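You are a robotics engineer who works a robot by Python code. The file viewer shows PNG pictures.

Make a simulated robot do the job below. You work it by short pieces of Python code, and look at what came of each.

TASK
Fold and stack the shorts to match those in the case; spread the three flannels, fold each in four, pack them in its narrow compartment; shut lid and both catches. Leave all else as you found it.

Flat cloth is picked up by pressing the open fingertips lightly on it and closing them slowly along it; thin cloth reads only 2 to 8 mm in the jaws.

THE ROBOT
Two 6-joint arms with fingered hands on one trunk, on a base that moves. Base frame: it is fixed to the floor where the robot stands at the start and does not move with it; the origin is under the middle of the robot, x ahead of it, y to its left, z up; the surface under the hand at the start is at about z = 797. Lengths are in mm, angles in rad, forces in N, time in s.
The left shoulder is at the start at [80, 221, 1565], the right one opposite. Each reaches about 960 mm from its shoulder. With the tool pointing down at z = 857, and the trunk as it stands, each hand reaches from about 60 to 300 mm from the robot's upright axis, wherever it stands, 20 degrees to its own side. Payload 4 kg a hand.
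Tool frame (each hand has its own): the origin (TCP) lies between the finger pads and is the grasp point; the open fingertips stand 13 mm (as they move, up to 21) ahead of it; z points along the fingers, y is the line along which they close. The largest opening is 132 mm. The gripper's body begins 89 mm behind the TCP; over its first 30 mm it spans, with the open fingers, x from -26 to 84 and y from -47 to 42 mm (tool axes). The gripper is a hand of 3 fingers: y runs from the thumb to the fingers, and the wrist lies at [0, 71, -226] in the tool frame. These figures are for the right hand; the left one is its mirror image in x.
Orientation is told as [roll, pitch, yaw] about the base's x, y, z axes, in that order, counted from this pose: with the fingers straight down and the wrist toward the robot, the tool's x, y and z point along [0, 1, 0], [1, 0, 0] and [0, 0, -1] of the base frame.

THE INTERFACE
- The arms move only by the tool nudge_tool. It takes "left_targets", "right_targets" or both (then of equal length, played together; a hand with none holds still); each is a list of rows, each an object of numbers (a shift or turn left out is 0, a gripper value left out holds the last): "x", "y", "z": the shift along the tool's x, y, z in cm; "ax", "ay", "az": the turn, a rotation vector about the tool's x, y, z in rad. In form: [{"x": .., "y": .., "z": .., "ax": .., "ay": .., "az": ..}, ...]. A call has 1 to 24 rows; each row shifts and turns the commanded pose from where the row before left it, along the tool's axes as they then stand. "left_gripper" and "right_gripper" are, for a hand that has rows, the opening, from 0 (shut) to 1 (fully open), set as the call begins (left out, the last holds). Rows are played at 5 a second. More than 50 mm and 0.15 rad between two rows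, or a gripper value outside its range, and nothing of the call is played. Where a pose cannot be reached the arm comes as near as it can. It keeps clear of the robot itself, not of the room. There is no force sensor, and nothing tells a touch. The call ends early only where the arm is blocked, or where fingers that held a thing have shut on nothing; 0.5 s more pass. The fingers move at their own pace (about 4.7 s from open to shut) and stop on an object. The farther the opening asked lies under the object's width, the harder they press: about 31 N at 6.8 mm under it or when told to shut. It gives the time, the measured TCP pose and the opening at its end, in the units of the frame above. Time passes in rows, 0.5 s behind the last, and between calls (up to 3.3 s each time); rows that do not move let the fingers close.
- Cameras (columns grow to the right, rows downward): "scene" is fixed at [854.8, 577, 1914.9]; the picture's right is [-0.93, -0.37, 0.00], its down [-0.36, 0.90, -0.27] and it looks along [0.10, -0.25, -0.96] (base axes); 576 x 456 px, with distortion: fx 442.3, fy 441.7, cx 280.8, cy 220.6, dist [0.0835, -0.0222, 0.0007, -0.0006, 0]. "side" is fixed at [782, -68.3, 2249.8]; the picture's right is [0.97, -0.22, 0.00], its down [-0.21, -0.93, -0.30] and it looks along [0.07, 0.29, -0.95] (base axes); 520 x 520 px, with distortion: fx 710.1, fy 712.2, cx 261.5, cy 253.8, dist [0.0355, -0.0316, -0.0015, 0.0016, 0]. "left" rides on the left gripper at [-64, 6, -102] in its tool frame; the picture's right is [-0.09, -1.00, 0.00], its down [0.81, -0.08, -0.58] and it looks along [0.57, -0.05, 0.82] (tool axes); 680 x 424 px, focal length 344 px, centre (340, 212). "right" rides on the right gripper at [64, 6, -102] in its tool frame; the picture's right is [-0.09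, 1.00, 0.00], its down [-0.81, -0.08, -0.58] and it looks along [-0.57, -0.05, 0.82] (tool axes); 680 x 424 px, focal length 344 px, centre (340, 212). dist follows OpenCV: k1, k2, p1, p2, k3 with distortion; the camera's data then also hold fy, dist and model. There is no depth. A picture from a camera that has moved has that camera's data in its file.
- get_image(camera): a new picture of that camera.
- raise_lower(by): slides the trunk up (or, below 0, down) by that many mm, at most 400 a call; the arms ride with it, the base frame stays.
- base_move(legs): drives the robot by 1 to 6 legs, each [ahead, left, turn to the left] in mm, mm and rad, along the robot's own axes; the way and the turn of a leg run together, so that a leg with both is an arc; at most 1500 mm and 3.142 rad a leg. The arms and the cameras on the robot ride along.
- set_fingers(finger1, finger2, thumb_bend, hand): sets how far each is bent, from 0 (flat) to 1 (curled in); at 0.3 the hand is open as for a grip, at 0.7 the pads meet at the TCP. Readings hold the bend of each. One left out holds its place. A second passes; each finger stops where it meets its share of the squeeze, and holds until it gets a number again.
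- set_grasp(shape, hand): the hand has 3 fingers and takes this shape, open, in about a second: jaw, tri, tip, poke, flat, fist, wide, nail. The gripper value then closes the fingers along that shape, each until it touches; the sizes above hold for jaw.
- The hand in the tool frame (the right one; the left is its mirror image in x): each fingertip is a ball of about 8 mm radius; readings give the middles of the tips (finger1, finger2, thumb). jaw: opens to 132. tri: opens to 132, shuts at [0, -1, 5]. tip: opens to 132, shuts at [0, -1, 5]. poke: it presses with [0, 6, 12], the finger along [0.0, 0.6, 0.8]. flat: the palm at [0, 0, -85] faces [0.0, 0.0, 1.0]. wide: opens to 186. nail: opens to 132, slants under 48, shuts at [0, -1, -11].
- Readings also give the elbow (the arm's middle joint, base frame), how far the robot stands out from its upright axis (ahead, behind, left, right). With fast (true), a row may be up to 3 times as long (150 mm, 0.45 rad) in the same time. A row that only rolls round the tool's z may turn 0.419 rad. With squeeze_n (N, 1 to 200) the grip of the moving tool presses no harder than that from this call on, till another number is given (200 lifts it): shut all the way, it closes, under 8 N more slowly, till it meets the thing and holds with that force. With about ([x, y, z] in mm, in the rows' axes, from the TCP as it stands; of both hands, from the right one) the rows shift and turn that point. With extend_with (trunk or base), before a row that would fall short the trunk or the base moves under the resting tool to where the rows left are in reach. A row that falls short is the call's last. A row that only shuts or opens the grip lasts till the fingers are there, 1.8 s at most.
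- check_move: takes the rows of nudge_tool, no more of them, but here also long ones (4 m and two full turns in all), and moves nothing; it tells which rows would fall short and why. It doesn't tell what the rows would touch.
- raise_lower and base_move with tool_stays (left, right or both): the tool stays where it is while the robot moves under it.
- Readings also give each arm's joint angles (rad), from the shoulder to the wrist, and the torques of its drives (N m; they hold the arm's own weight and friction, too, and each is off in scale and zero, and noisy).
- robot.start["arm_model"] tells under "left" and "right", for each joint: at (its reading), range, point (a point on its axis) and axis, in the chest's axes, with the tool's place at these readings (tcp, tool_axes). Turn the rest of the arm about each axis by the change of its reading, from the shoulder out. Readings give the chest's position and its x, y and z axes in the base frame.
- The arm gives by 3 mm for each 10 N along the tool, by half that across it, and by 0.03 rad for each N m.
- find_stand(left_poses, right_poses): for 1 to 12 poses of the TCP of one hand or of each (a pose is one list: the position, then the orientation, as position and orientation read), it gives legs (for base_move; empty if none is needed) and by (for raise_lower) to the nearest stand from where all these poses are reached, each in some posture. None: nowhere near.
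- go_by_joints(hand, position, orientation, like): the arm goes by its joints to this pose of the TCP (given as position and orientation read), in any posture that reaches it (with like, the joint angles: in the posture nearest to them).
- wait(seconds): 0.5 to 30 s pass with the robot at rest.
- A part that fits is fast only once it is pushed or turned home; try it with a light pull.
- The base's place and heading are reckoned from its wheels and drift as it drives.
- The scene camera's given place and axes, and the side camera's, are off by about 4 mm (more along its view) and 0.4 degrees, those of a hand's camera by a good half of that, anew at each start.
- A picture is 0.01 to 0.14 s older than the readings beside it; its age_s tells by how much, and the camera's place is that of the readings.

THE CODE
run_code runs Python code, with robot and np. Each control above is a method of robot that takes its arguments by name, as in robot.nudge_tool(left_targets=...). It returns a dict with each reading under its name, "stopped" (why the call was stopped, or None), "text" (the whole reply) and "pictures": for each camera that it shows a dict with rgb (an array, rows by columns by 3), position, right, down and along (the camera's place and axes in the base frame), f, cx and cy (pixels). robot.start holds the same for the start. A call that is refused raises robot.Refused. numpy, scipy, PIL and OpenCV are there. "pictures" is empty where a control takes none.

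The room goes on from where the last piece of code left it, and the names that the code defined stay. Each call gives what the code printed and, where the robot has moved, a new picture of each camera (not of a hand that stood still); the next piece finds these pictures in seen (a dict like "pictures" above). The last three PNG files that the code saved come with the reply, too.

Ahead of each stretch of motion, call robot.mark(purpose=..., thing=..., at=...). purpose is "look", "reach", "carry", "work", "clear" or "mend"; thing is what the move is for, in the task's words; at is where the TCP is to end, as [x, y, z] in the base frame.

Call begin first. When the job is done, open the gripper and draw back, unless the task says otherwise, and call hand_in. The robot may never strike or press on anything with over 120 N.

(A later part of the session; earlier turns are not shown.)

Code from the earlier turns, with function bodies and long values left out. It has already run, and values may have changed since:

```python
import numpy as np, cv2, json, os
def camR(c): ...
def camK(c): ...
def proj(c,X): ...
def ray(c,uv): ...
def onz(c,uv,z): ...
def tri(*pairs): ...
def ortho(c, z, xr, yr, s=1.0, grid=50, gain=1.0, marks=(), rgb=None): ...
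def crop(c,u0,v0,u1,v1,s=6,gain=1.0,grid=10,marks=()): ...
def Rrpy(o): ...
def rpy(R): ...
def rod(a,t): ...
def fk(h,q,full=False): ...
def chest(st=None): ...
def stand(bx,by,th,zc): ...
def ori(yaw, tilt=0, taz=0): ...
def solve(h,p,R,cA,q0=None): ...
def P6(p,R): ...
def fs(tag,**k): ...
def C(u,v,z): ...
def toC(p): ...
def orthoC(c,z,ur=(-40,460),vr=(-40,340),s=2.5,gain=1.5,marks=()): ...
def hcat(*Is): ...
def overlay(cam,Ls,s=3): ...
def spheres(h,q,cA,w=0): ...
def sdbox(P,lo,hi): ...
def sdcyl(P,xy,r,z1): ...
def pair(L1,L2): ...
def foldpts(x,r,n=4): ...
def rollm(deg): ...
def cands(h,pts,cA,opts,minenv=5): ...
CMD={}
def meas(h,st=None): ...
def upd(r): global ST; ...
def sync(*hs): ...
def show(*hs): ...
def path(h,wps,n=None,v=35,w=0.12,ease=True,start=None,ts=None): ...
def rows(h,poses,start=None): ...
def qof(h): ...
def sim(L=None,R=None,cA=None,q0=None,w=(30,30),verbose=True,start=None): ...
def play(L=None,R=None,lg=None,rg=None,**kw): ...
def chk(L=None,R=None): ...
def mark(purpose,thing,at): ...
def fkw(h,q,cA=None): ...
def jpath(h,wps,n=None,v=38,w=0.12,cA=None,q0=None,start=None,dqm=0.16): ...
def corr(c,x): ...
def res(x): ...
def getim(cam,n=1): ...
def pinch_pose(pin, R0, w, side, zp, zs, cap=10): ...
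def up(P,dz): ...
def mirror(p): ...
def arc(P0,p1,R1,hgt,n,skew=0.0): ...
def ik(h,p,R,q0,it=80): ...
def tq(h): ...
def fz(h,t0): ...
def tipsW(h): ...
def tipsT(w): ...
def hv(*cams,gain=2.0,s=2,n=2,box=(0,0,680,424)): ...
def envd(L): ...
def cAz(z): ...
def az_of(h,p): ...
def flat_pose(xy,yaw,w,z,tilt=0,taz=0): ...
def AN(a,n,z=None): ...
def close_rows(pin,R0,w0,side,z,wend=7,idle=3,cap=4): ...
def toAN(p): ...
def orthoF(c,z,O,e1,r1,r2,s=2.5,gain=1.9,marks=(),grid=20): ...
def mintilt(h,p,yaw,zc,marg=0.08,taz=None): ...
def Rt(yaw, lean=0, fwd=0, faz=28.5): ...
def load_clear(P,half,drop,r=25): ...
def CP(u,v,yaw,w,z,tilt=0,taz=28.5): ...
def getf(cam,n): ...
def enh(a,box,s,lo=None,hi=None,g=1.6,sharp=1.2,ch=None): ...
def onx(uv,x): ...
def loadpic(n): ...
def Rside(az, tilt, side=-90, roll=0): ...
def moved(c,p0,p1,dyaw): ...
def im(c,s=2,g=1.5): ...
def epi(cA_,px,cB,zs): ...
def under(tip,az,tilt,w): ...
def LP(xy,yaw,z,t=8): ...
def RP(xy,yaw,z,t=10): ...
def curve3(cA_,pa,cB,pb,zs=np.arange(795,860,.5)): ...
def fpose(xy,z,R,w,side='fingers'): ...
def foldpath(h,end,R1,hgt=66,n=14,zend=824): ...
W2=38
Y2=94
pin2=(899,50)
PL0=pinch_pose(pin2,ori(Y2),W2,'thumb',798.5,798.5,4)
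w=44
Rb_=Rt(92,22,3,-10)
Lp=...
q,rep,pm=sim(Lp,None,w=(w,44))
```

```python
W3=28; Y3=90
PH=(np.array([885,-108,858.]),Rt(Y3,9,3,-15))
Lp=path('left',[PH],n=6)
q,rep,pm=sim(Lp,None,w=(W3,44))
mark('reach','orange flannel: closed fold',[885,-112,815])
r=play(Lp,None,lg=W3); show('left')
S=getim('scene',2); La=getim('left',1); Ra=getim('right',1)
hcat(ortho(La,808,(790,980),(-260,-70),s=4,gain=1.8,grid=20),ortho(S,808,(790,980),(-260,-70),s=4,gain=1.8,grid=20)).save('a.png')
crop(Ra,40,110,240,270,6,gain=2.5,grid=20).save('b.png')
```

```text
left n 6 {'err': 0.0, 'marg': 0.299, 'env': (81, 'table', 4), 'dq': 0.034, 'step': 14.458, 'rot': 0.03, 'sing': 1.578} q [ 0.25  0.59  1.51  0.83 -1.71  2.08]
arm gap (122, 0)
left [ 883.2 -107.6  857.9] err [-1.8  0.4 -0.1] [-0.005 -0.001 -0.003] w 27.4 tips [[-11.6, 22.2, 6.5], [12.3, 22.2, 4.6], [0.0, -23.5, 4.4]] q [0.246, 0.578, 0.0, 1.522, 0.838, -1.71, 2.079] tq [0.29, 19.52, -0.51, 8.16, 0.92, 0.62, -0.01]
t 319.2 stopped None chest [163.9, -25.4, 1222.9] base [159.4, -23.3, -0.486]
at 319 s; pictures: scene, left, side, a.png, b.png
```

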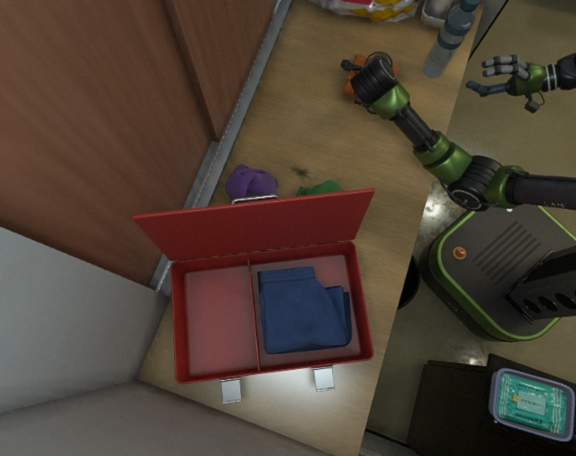

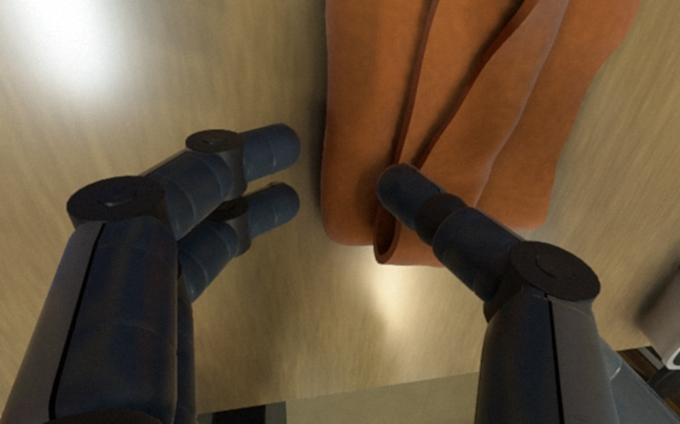

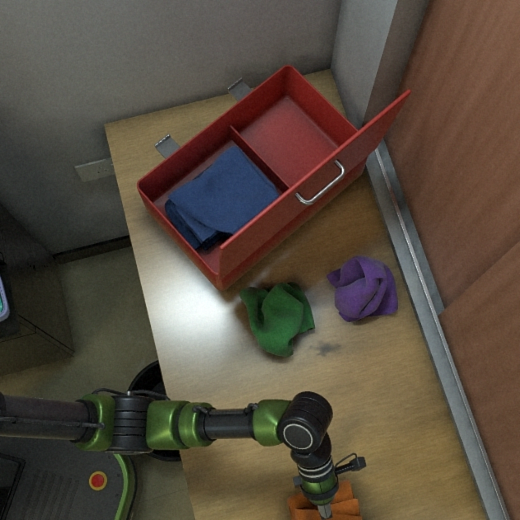

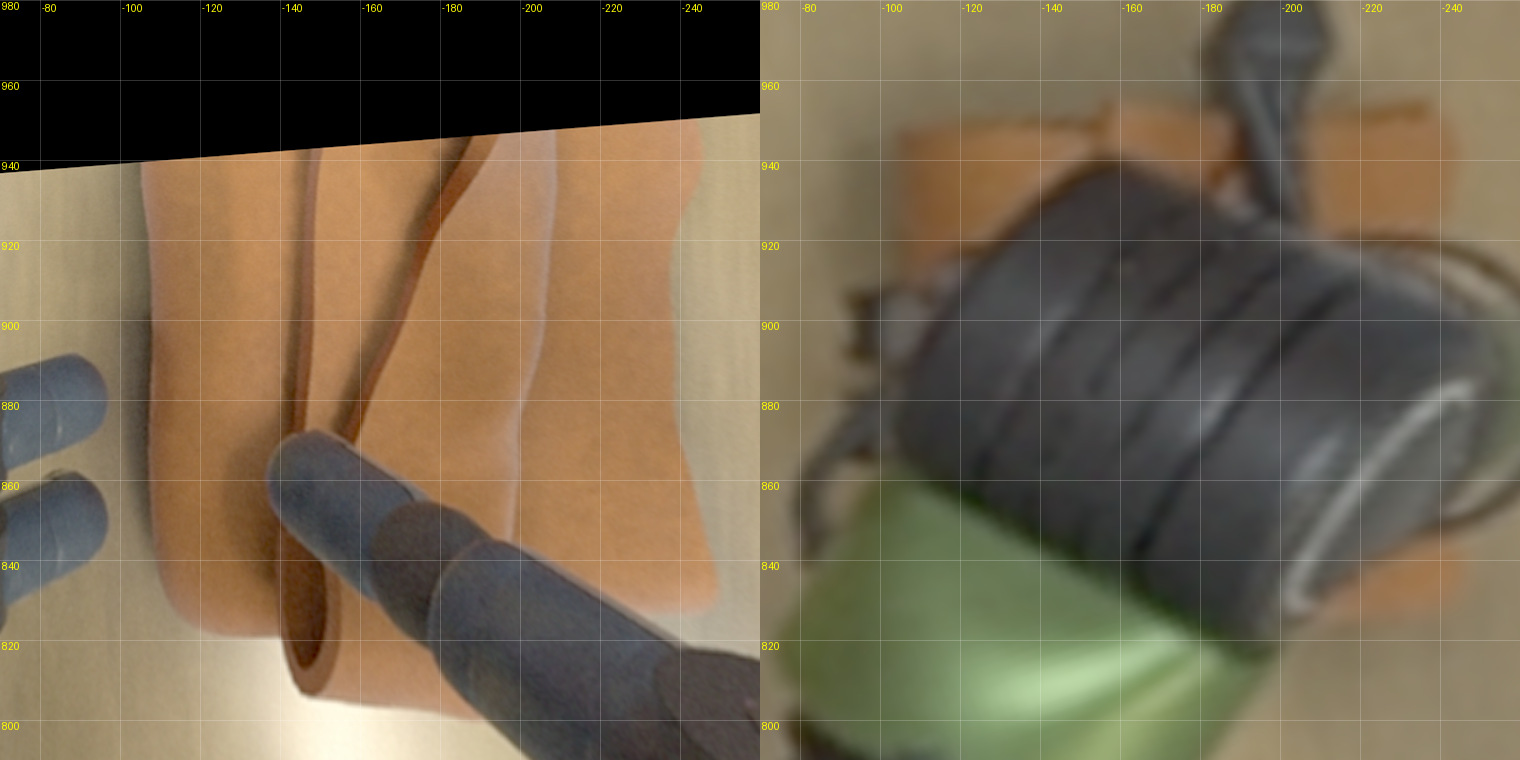

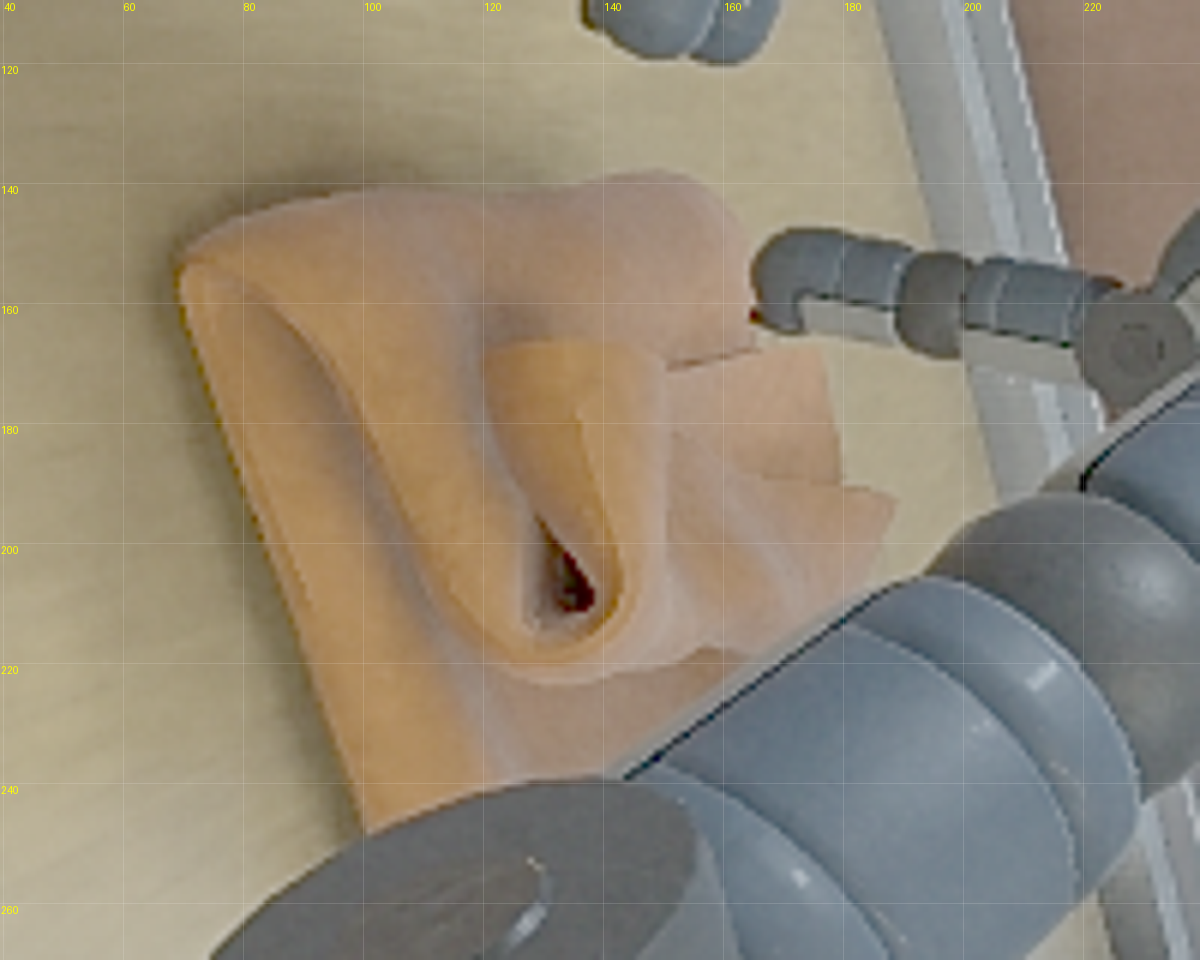

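```python
pin3=(886,-131); R3=Rt(Y3,7,0)
P0=pinch_pose(pin3,R3,W3,'thumb',805,799,4)
print((tipsT(W3)@P0[1].T+P0[0]).round(1))
r=play(path('left',[P0],n=5),None); show('left')
rows_=[pinch_pose(pin3,R3,w,'thumb',805.5,799.5+(W3-w)*.15,4) for w in (25,20,15,12,12,12,12)]
r=play(rows_,None,lg=0); show('left')
hv('left','right',s=1,gain=2.0,n=1).save('a.png')
```

```text
[[ 874.   -86.1  807. ]
 [ 898.   -86.1  807. ]
 [ 886.  -131.   813. ]]
left [ 884.3 -108.   817.9] err [-1.7 -0.3  3.3] [-0.011 -0.005 -0.004] w 27.4 tips [[-11.6, 22.2, 6.5], [12.3, 22.2, 4.6], [0.1, -21.7, 4.3]] q [0.225, 0.585, 0.0, 1.405, 0.773, -1.684, 2.042] tq [0.6, 16.92, -0.72, 6.43, 0.11, 0.53, -0.25]
t 320.8 stopped None chest [162.8, -25.2, 1223.0] base [159.3, -23.3, -0.486]
left [ 884.7 -115.2  817.3] err [-1.3  0.6  0.9] [-0.007 -0.005 -0.004] w 0.0 tips [[-11.6, -2.3, 2.2], [11.4, 2.0, 4.0], [-0.8, -1.4, -0.4]] q [0.199, 0.599, 0.0, 1.393, 0.733, -1.684, 2.054] tq [-0.46, 18.64, -0.84, 8.62, 0.75, 0.4, -0.02]
t 323.0 stopped None chest [163.8, -25.2, 1222.8] base [159.4, -23.3, -0.486]
at 323 s; pictures: scene, left, side, a.png
```

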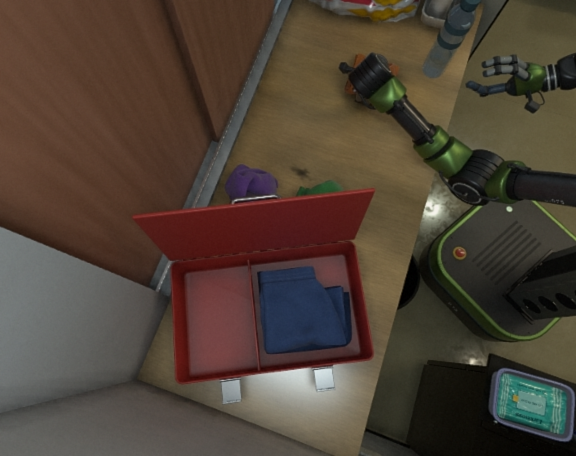

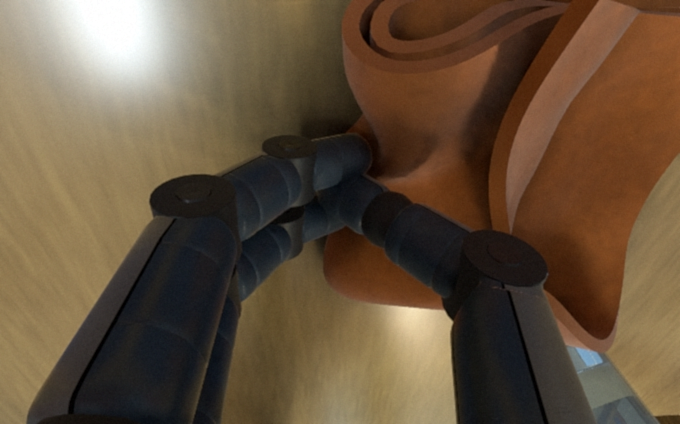

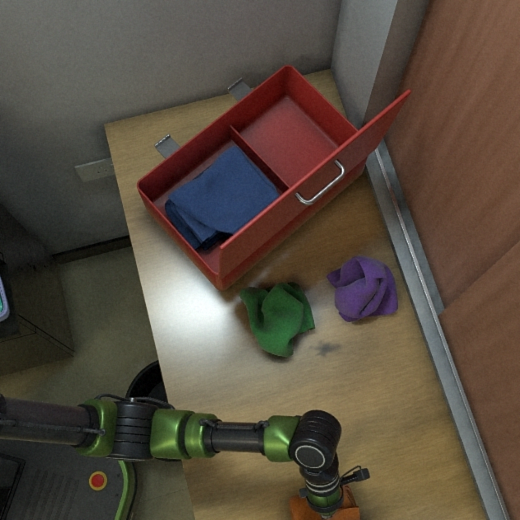

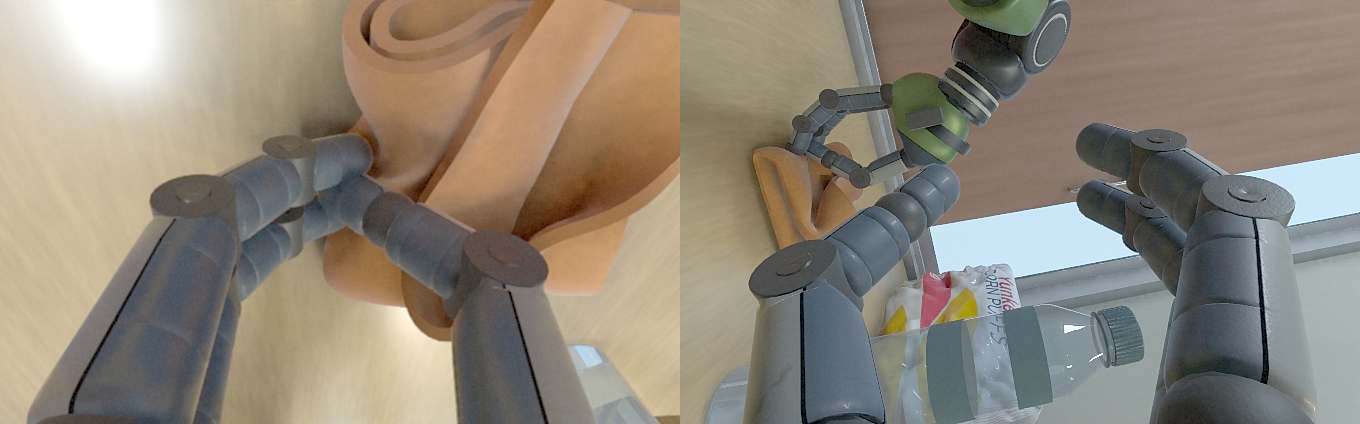

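```python
S=getim('scene',2); La=getim('left',1); Ra=getim('right',1)
hcat(crop(La,200,0,680,380,2,gain=2,grid=0),crop(Ra,40,110,240,270,4,gain=2.5,grid=0)).save('a.png')
```

```text
at 324 s; pictures: a.png
```

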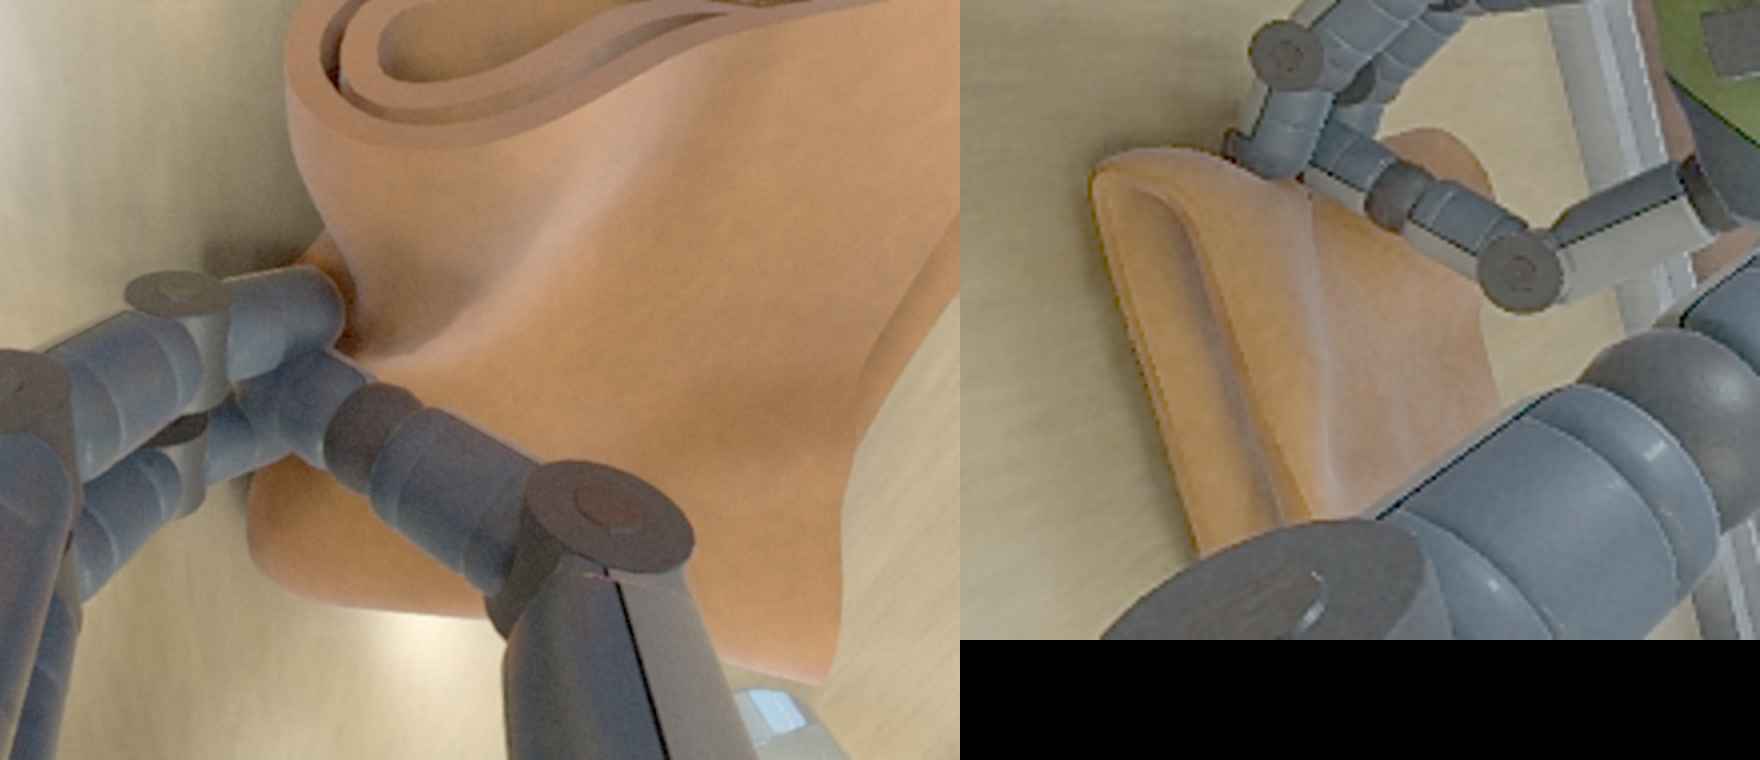

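```python
W3=40
mark('mend','orange flannel: closed fold',[886,-122,850])
Lp=path('left',[((886,-117,858),Rt(Y3,7,2,-15))],n=8,ts=[8])
Lp=[(CMD['left'][0]+[0,0,14],CMD['left'][1])]+Lp[3:]+[Lp[-1]]*2
r=play(Lp,None,lg=W3); show('left')
S=getim('scene',2); La=getim('left',1); Ra=getim('right',1)
hcat(ortho(La,808,(790,980),(-260,-70),s=4,gain=1.8,grid=20),ortho(S,808,(790,980),(-260,-70),s=4,gain=1.8,grid=20)).save('a.png')
crop(Ra,40,110,240,270,5,gain=2.5,grid=20).save('b.png')
```

```text
left [ 884.4 -117.   858.3] err [-1.6  0.   0.3] [-0.003 -0.003 -0.006] w 41.0 tips [[-12.6, 27.3, 5.3], [12.2, 27.9, 4.3], [0.4, -31.1, 4.1]] q [0.216, 0.606, 0.0, 1.489, 0.796, -1.717, 2.098] tq [0.51, 19.04, -0.77, 8.41, 0.87, 0.41, 0.0]
t 325.8 stopped None chest [164.0, -25.4, 1222.9] base [159.4, -23.3, -0.486]
at 326 s; pictures: scene, left, side, a.png, b.png
```

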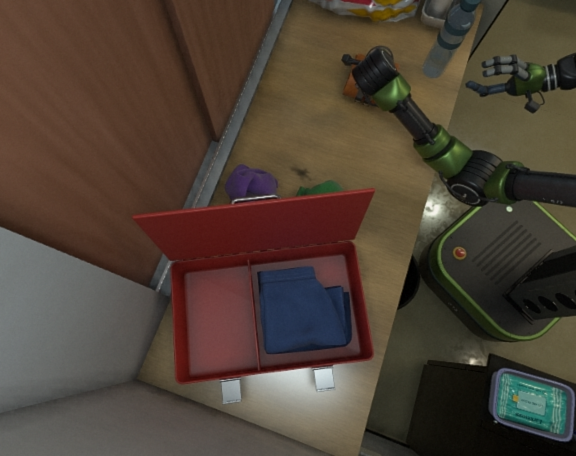

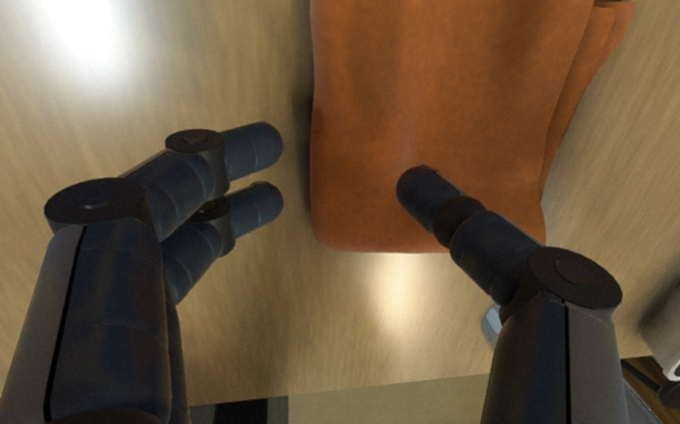

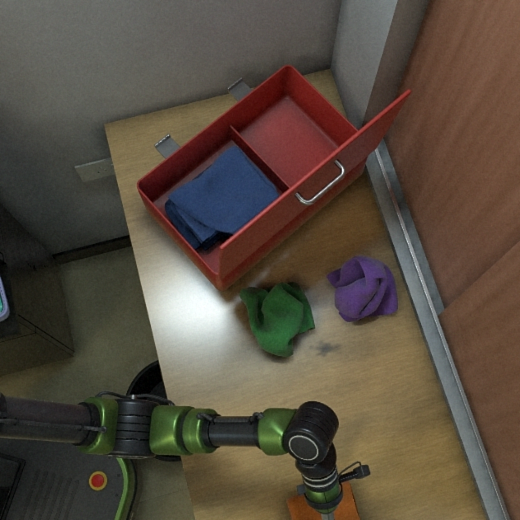

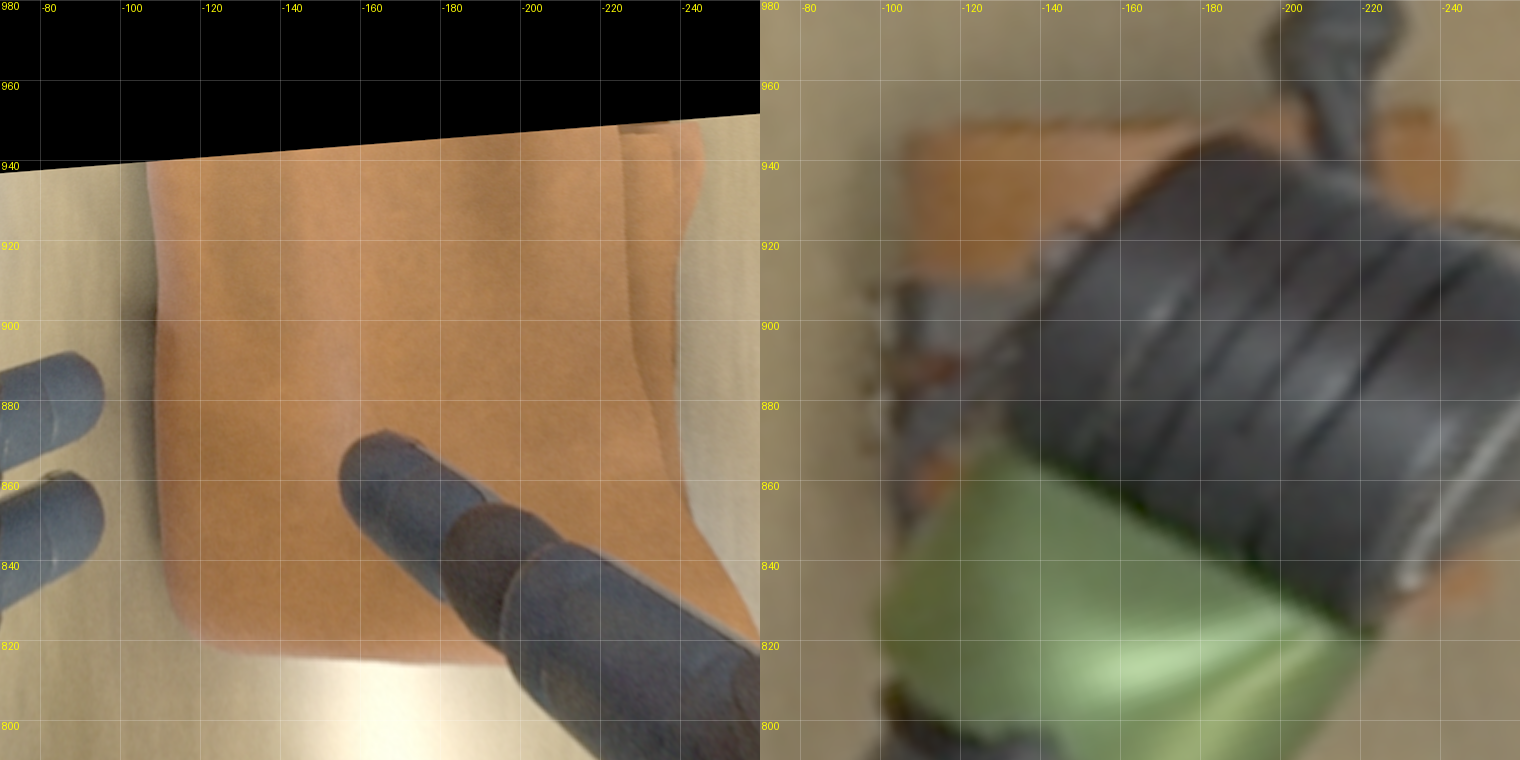

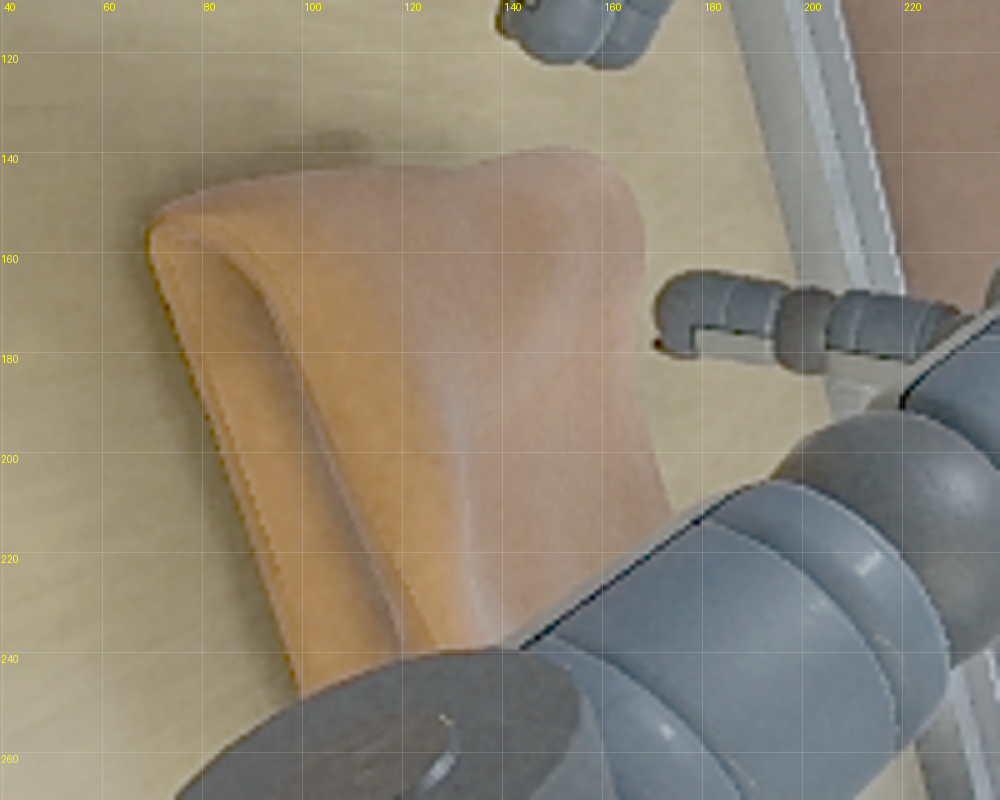

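```python
pin3=(886,-150); R3=Rt(Y3,8,0)
P0=pinch_pose(pin3,R3,W3,'thumb',805,796.5,4)
mark('reach','orange flannel: closed fold',P0[0])
r=play(path('left',[P0],n=5),None); show('left')
rows_=[pinch_pose(pin3,R3,w,'thumb',805.5,797,8) for w in (37,32,27,22,17,14,14,14,14)]
print([np.round(np.degrees(np.arcsin(P[1][1,2])),1) for P in rows_])
rows_=[pinch_pose(pin3,Rt(Y3,9,0),w,'thumb',805.5,797,4) for w in (37,32,27,22,17,14,14,14,14)]
r=play(rows_,None,lg=0); show('left')
hv('left','right',s=1,gain=2.0,n=1).save('a.png')
```

```text
left [ 884.3 -120.6  816.5] err [-1.7  0.2  3.1] [-0.008 -0.009 -0.006] w 40.7 tips [[-12.6, 27.3, 5.3], [12.2, 27.9, 4.3], [0.2, -29.3, 3.0]] q [0.211, 0.586, 0.0, 1.393, 0.787, -1.655, 2.04] tq [-0.39, 16.89, -0.81, 6.71, 0.48, 0.47, -0.15]
t 327.2 stopped None chest [163.0, -25.1, 1223.0] base [159.3, -23.3, -0.486]
[np.float64(-7.0), np.float64(-7.8), np.float64(-8.8), np.float64(-9.7), np.float64(-11.2), np.float64(-12.5), np.float64(-12.5), np.float64(-12.5), np.float64(-12.5)]
left [ 884.3 -133.1  816.4] err [-1.7  0.5  2.6] [-0.007 -0.002 -0.003] w 6.5 tips [[-11.5, 4.0, 4.3], [12.2, 5.2, 4.5], [0.4, -18.5, 3.7]] q [0.227, 0.574, 0.0, 1.382, 0.881, -1.607, 2.026] tq [-0.64, 16.99, -0.91, 6.15, 0.32, 0.04, 0.01]
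t 329.6 stopped None chest [163.4, -25.3, 1222.9] base [159.4, -23.3, -0.486]
at 330 s; pictures: scene, left, side, a.png
```

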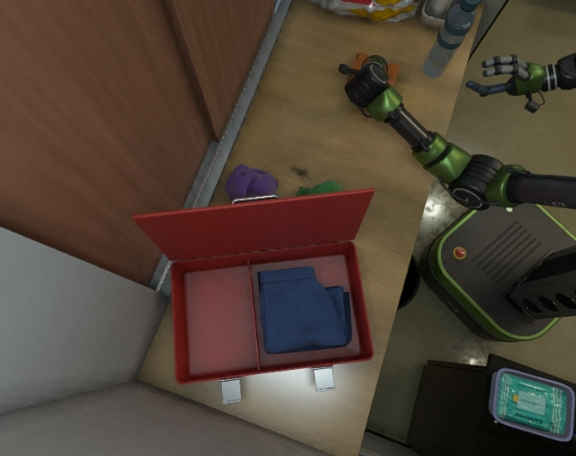

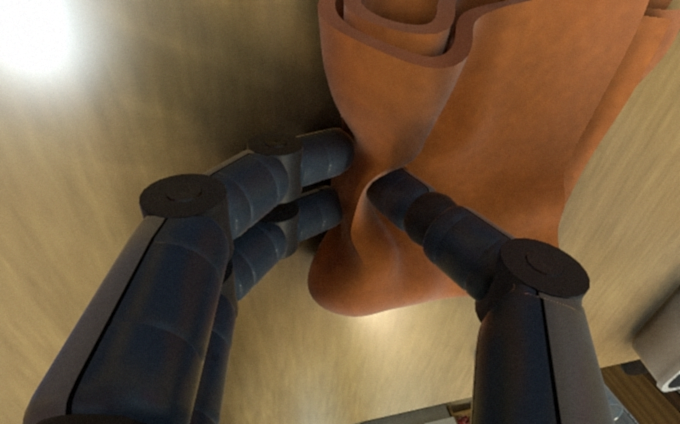

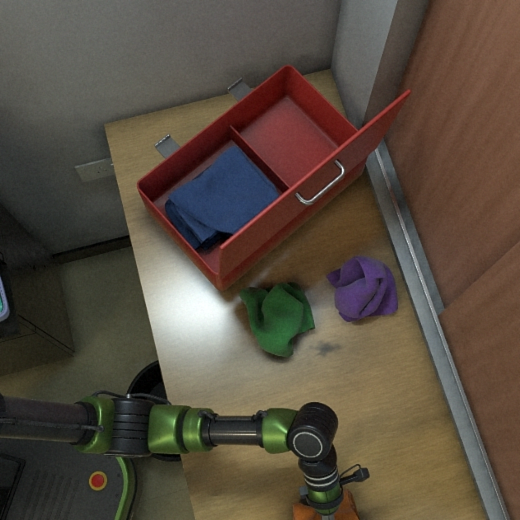

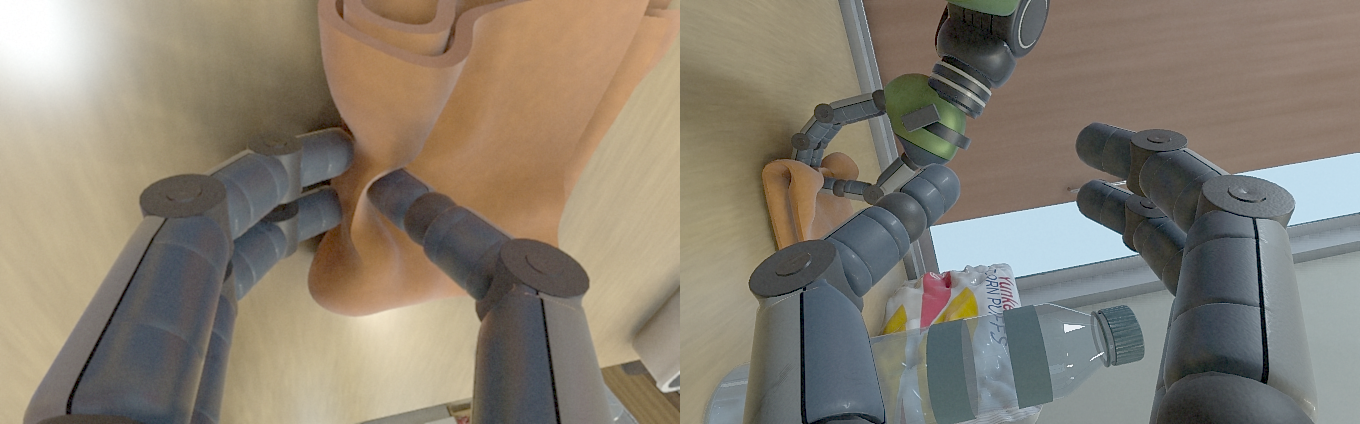

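```python
for zc in (1222,1272,1322,1372):
    cA=cAz(zc); out=[]
    for (u,v,z) in ((385,130,950),(385,130,925),(340,130,885),(295,130,858)):
        ok=[]
        for lean in (10,15,20,25,30,35,40,45):
            qq,e,m=solve('left',C(u,v,z),Rt(196,0,lean,28.5),cA)
            if e<1e-3 and m>.03 and qq[4]<0: ok.append(lean)
        out.append(ok)
    print(zc,out)
```

```text
1222 [[25, 30, 35, 40, 45], [30, 35, 40, 45], [15, 20, 25, 30, 35, 40, 45], [10, 15, 20, 25, 30, 35, 40, 45]]
1272 [[30, 35, 40, 45], [35, 40, 45], [20, 25, 30, 35, 40, 45], [10, 15, 20, 25, 30, 35, 40, 45]]
1322 [[40, 45], [], [25, 30, 35, 40, 45], [10, 15, 20, 25, 30, 35, 40, 45]]
1372 [[], [], [], [20, 25, 30, 35, 40, 45]]
at 330 s; pictures: none, as the robot has not moved
```

```python
WP=[np.array([800,60,980.]),C(-95,-30,1030),C(-75,95,1055),C(10,130,1055),C(150,130,1025),C(300,130,1000),C(355,130,950)]
for zc in (1222,1272):
    cA=cAz(zc); print(zc)
    for p in WP:
        az=np.degrees(np.arctan2(p[1]-135,p[0]-337)); res=[]
        for rel in (120,140,155,165):
            for lean in range(0,70,5):
                R_=Rt(az+rel,0,lean,az); qq,e,m=solve('left',p,R_,cA)
                if e<1e-3 and m>.03 and qq[4]<0:
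                    ev=envd(spheres('left',qq,cA,8)); res.append((round(az+rel),lean,round(ev[0]),ev[1],round(qq[2],2))); break
        print(p.round(),round(az),res)
```

```text
1222
[800.  60. 980.] -9 [(111, 20, 76, 'table', np.float64(2.29)), (131, 10, 71, 'table', np.float64(2.24)), (146, 5, 71, 'table', np.float64(2.22)), (156, 10, 74, 'table', np.float64(2.29))]
[ 715.  241. 1030.] 16 []
[ 673.  360. 1055.] 34 []
[ 731.  432. 1055.] 37 [(157, 25, 75, 'cab', np.float64(2.26)), (177, 20, 85, 'cab', np.float64(2.27)), (192, 15, 99, 'cab', np.float64(2.25)), (202, 20, 96, 'cab', np.float64(2.32))]
[ 855.  498. 1025.] 35 [(155, 0, 100, 'lid', np.float64(1.37)), (175, 0, 110, 'lid', np.float64(1.47)), (190, 0, 111, 'lid', np.float64(1.52)), (200, 0, 110, 'lid', np.float64(1.54))]
[ 986.  570. 1000.] 34 [(154, 10, 96, 'lid', np.float64(0.51)), (174, 5, 101, 'back', np.float64(0.52)), (189, 0, 98, 'back', np.float64(0.21)), (199, 0, 99, 'back', np.float64(0.44))]
[1035.  596.  950.] 33 [(153, 25, 44, 'wall_far', np.float64(0.36)), (173, 20, 42, 'wall_far', np.float64(0.43)), (188, 20, 41, 'wall_far', np.float64(0.61)), (198, 15, 40, 'wall_far', np.float64(0.38))]
1272
[800.  60. 980.] -9 [(111, 10, 105, 'lid', np.float64(2.15)), (131, 0, 113, 'table', np.float64(2.1)), (146, 0, 113, 'table', np.float64(2.14)), (156, 0, 114, 'table', np.float64(2.15))]
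[ 715.  241. 1030.] 16 [(156, 15, 69, 'lid', np.float64(2.53))]
[ 673.  360. 1055.] 34 []
[ 731.  432. 1055.] 37 [(157, 20, 81, 'cab', np.float64(2.21)), (177, 10, 98, 'cab', np.float64(2.16)), (192, 5, 111, 'cab', np.float64(2.13)), (202, 10, 106, 'cab', np.float64(2.21))]
[ 855.  498. 1025.] 35 [(155, 0, 100, 'lid', np.float64(1.37)), (175, 0, 110, 'lid', np.float64(1.47)), (190, 0, 111, 'lid', np.float64(1.52)), (200, 0, 111, 'lid', np.float64(1.54))]
[ 986.  570. 1000.] 34 [(154, 10, 96, 'lid', np.float64(0.46)), (174, 5, 101, 'back', np.float64(0.49)), (189, 5, 101, 'back', np.float64(0.65)), (199, 0, 99, 'back', np.float64(0.4))]
[1035.  596.  950.] 33 [(153, 30, 44, 'wall_far', np.float64(0.51)), (173, 25, 42, 'wall_far', np.float64(0.56)), (188, 20, 41, 'wall_far', np.float64(0.48)), (198, 20, 40, 'wall_far', np.float64(0.55))]
at 330 s; pictures: none, as the robot has not moved
```

```python
WP=[np.array([800,80,965.]),C(-75,-50,985),C(-72,20,1000),C(-55,95,1040),C(0,130,1052),C(150,130,1020),C(300,130,990),C(355,130,945),C(345,130,905),C(295,130,858)]
for zc in (1290,1320):
    cA=cAz(zc); print(zc)
    for p in WP:
        az=np.degrees(np.arctan2(p[1]-135,p[0]-337)); res=[]
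        for rel in (120,140,155,164):
            ok=[]
            for lean in range(-10,55,5):
                R_=Rt(az+rel,0,lean,az); qq,e,m=solve('left',p,R_,cA)
                if e<1e-3 and m>.03 and qq[4]<0:
                    ev=envd(spheres('left',qq,cA,8)); ok.append((lean,round(ev[0])))
            if ok: res.append((round(az+rel),ok[0],ok[-1]))
        print(p.round(),round(az),res)
```

```text
1290
[800.  80. 965.] -7 [(113, (5, 85), (50, 134)), (133, (-5, 97), (50, 131)), (148, (-10, 112), (50, 130)), (157, (-10, 122), (50, 130))]
[743. 233. 985.] 14 [(134, (15, 21), (50, 59)), (154, (5, 17), (50, 63)), (169, (0, 25), (50, 65)), (178, (0, 36), (50, 67))]
[ 712.  296. 1000.] 23 [(143, (15, 56), (30, 57)), (163, (5, 36), (25, 54)), (178, (5, 31), (20, 45)), (187, (0, 27), (15, 40))]
[ 691.  370. 1040.] 34 [(154, (20, 79), (35, 86)), (174, (15, 82), (25, 86)), (189, (10, 89), (20, 91)), (198, (10, 94), (20, 96))]
[ 723.  427. 1052.] 37 [(157, (15, 87), (50, 99)), (177, (10, 95), (50, 103)), (192, (5, 107), (50, 104)), (201, (5, 110), (50, 104))]
[ 855.  498. 1020.] 35 [(155, (-10, 100), (50, 87)), (175, (-10, 109), (50, 93)), (190, (-10, 112), (50, 94)), (199, (-10, 112), (50, 94))]
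[986. 570. 990.] 34 [(154, (10, 95), (50, 91)), (174, (5, 101), (50, 89)), (189, (5, 101), (50, 84)), (198, (0, 99), (50, 82))]
[1035.  596.  945.] 33 [(153, (30, 42), (50, 43)), (173, (25, 40), (50, 43)), (188, (20, 38), (50, 43)), (197, (20, 38), (50, 43))]
[1026.  591.  905.] 34 [(154, (30, 48), (50, 45)), (174, (25, 45), (50, 38)), (189, (20, 41), (50, 36)), (198, (20, 40), (50, 34))]
[982. 568. 858.] 34 [(154, (20, 4), (50, -9)), (174, (15, 3), (50, -12)), (189, (10, 4), (50, -12)), (198, (10, 5), (50, -15))]
1320
[800.  80. 965.] -7 [(113, (0, 82), (50, 134)), (133, (-10, 97), (50, 131)), (148, (-10, 112), (50, 130)), (157, (-10, 122), (50, 130))]
[743. 233. 985.] 14 [(134, (10, 11), (50, 59)), (154, (0, 7), (50, 63)), (169, (-5, 16), (50, 65)), (178, (-10, 18), (50, 67))]
[ 712.  296. 1000.] 23 [(143, (10, 51), (50, 58)), (163, (0, 32), (50, 56)), (178, (0, 27), (50, 55)), (187, (-5, 23), (50, 55))]
[ 691.  370. 1040.] 34 [(154, (15, 78), (50, 93)), (174, (10, 81), (30, 88)), (189, (5, 88), (25, 93)), (198, (5, 93), (25, 98))]
[ 723.  427. 1052.] 37 [(157, (15, 95), (50, 99)), (177, (5, 109), (50, 103)), (192, (0, 114), (50, 104)), (201, (0, 114), (50, 104))]
[ 855.  498. 1020.] 35 [(155, (-10, 100), (50, 94)), (175, (-10, 109), (50, 94)), (190, (-10, 112), (50, 94)), (199, (-10, 112), (50, 94))]
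[986. 570. 990.] 34 [(154, (15, 94), (50, 91)), (174, (5, 101), (50, 93)), (189, (5, 101), (50, 93)), (198, (5, 102), (50, 90))]
[1035.  596.  945.] 33 [(153, (35, 42), (50, 43)), (173, (30, 40), (50, 43)), (188, (25, 39), (50, 43)), (197, (25, 39), (50, 43))]
[1026.  591.  905.] 34 [(154, (35, 48), (50, 45)), (174, (30, 45), (50, 38)), (189, (25, 43), (50, 36)), (198, (25, 43), (50, 36))]
[982. 568. 858.] 34 [(154, (20, 4), (50, -9)), (174, (15, 3), (50, -12)), (189, (15, 3), (50, -12)), (198, (10, 5), (50, -12))]
at 330 s; pictures: none, as the robot has not moved
```

```python
mark('carry','orange flannel',C(295,130,858))
r=robot.raise_lower(by=98); upd(r); sync(); show()
hv('left','right',s=1,gain=2.0,n=1).save('a.png')
def LR(yaw,lean,az): return Rt(yaw,0,lean,az)
ROUTE=[((850,10,965),LR(128,15,-20)),(C(-88,-60,990),LR(168,20,10)),(C(-78,20,1008),LR(180,20,22)),(C(-55,95,1048),LR(189,18,30)),(C(0,130,1060),LR(194,15,32)),(C(150,130,1035),LR(196,15,30)),(C(290,130,990),LR(196,22,28.5)),(C(335,130,962),LR(196,27,28.5))]
Lp=path('left',ROUTE,v=36,w=.11)
q,rep,pm=sim(Lp,None,w=(10,44)); print(load_clear(Lp,64,120,20))
```

```text
left [ 884.1 -132.7  911.8] err [0. 0. 0.] [0. 0. 0.] w 6.5 tips [[-11.6, 2.9, 5.7], [12.2, 3.5, 4.8], [-0.4, -17.8, 2.5]] q [0.225, 0.574, 0.0, 1.382, 0.878, -1.609, 2.028] tq [-0.19, 19.1, -0.61, 8.53, 0.96, 0.6, -0.12]
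right [ 649.  -150.1 1086.4] err [0. 0. 0.] [0. 0. 0.] w 44.6 tips [[11.8, 30.1, 5.3], [-11.9, 30.7, 5.0], [-0.2, -31.0, 3.5]] q [-0.552, -0.084, 0.0, 2.302, 0.295, -1.21, -0.276] tq [-0.3, 8.09, 0.26, 2.06, 0.1, 1.28, 0.19]
t 331.4 stopped None chest [163.7, -25.3, 1318.9] base [159.3, -23.3, -0.486]
left n 32 {'err': 0.0, 'marg': 0.049, 'env': (53, 'lid', 15), 'dq': 0.168, 'step': 37.689, 'rot': 0.107, 'sing': 0.649} q [ 1.12  0.89  0.86  0.45 -0.65  2.55]
arm gap (134, 0)
(-1, 'table', 0)
at 332 s; pictures: scene, right, left, side, a.png
```

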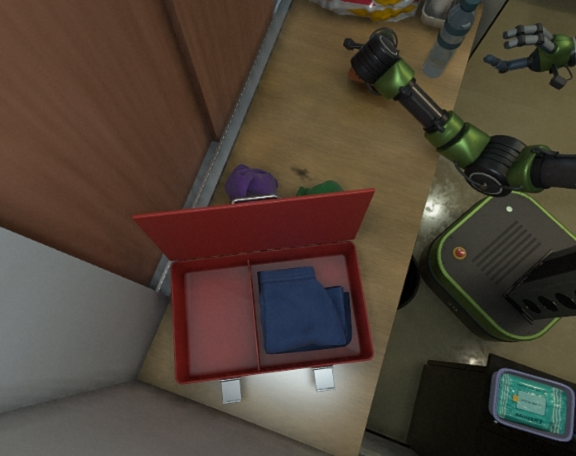

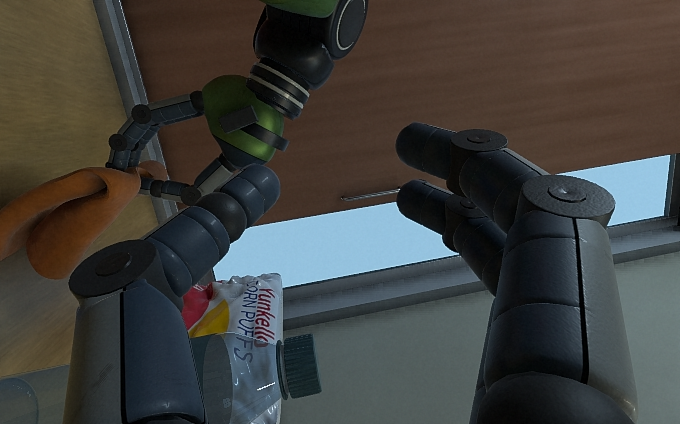

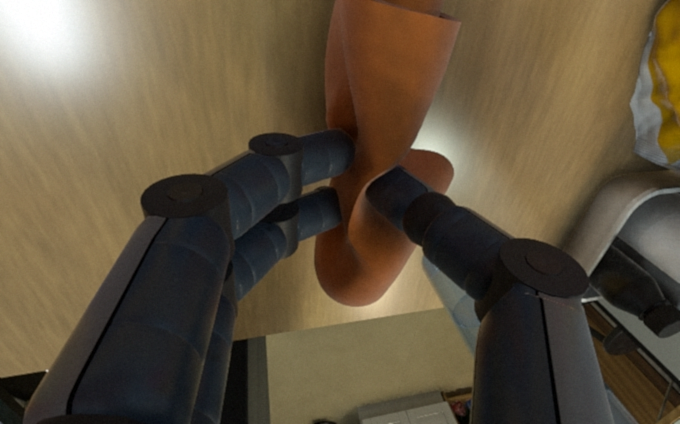

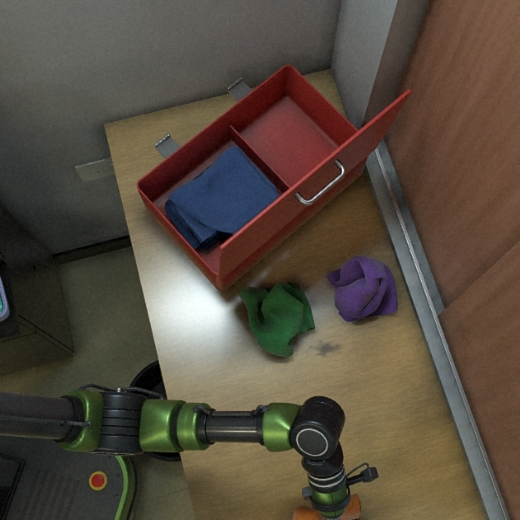

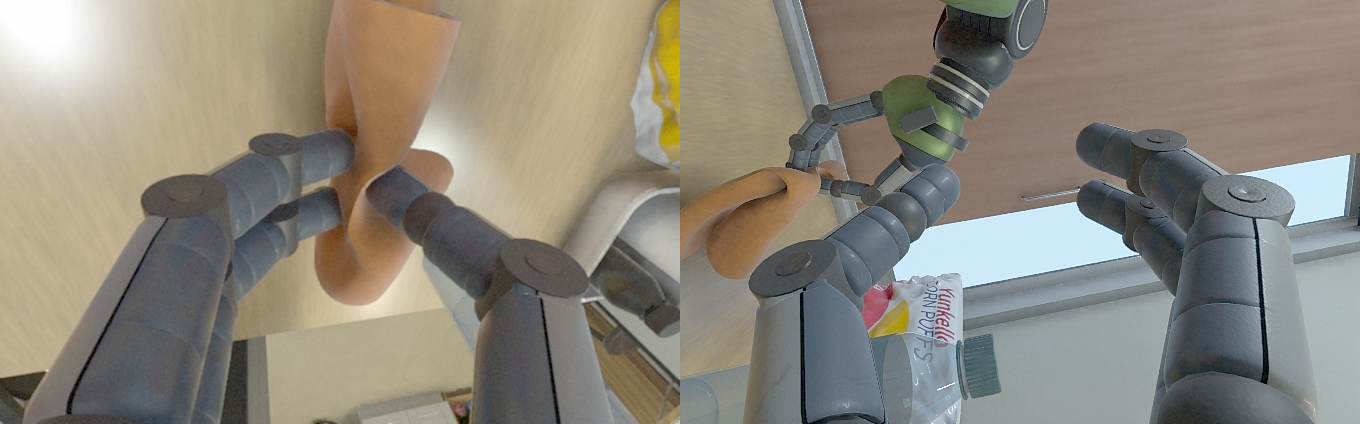

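```python
Ra=getim('right',2); S=getim('scene',3); D=getim('side',2); La=getim('left',2)
hcat(crop(Ra,0,130,200,340,5,gain=2.8,grid=20),crop(S,330,20,420,110,8,gain=1.8,grid=10)).save('a.png')
```

```text
at 332 s; pictures: a.png
```

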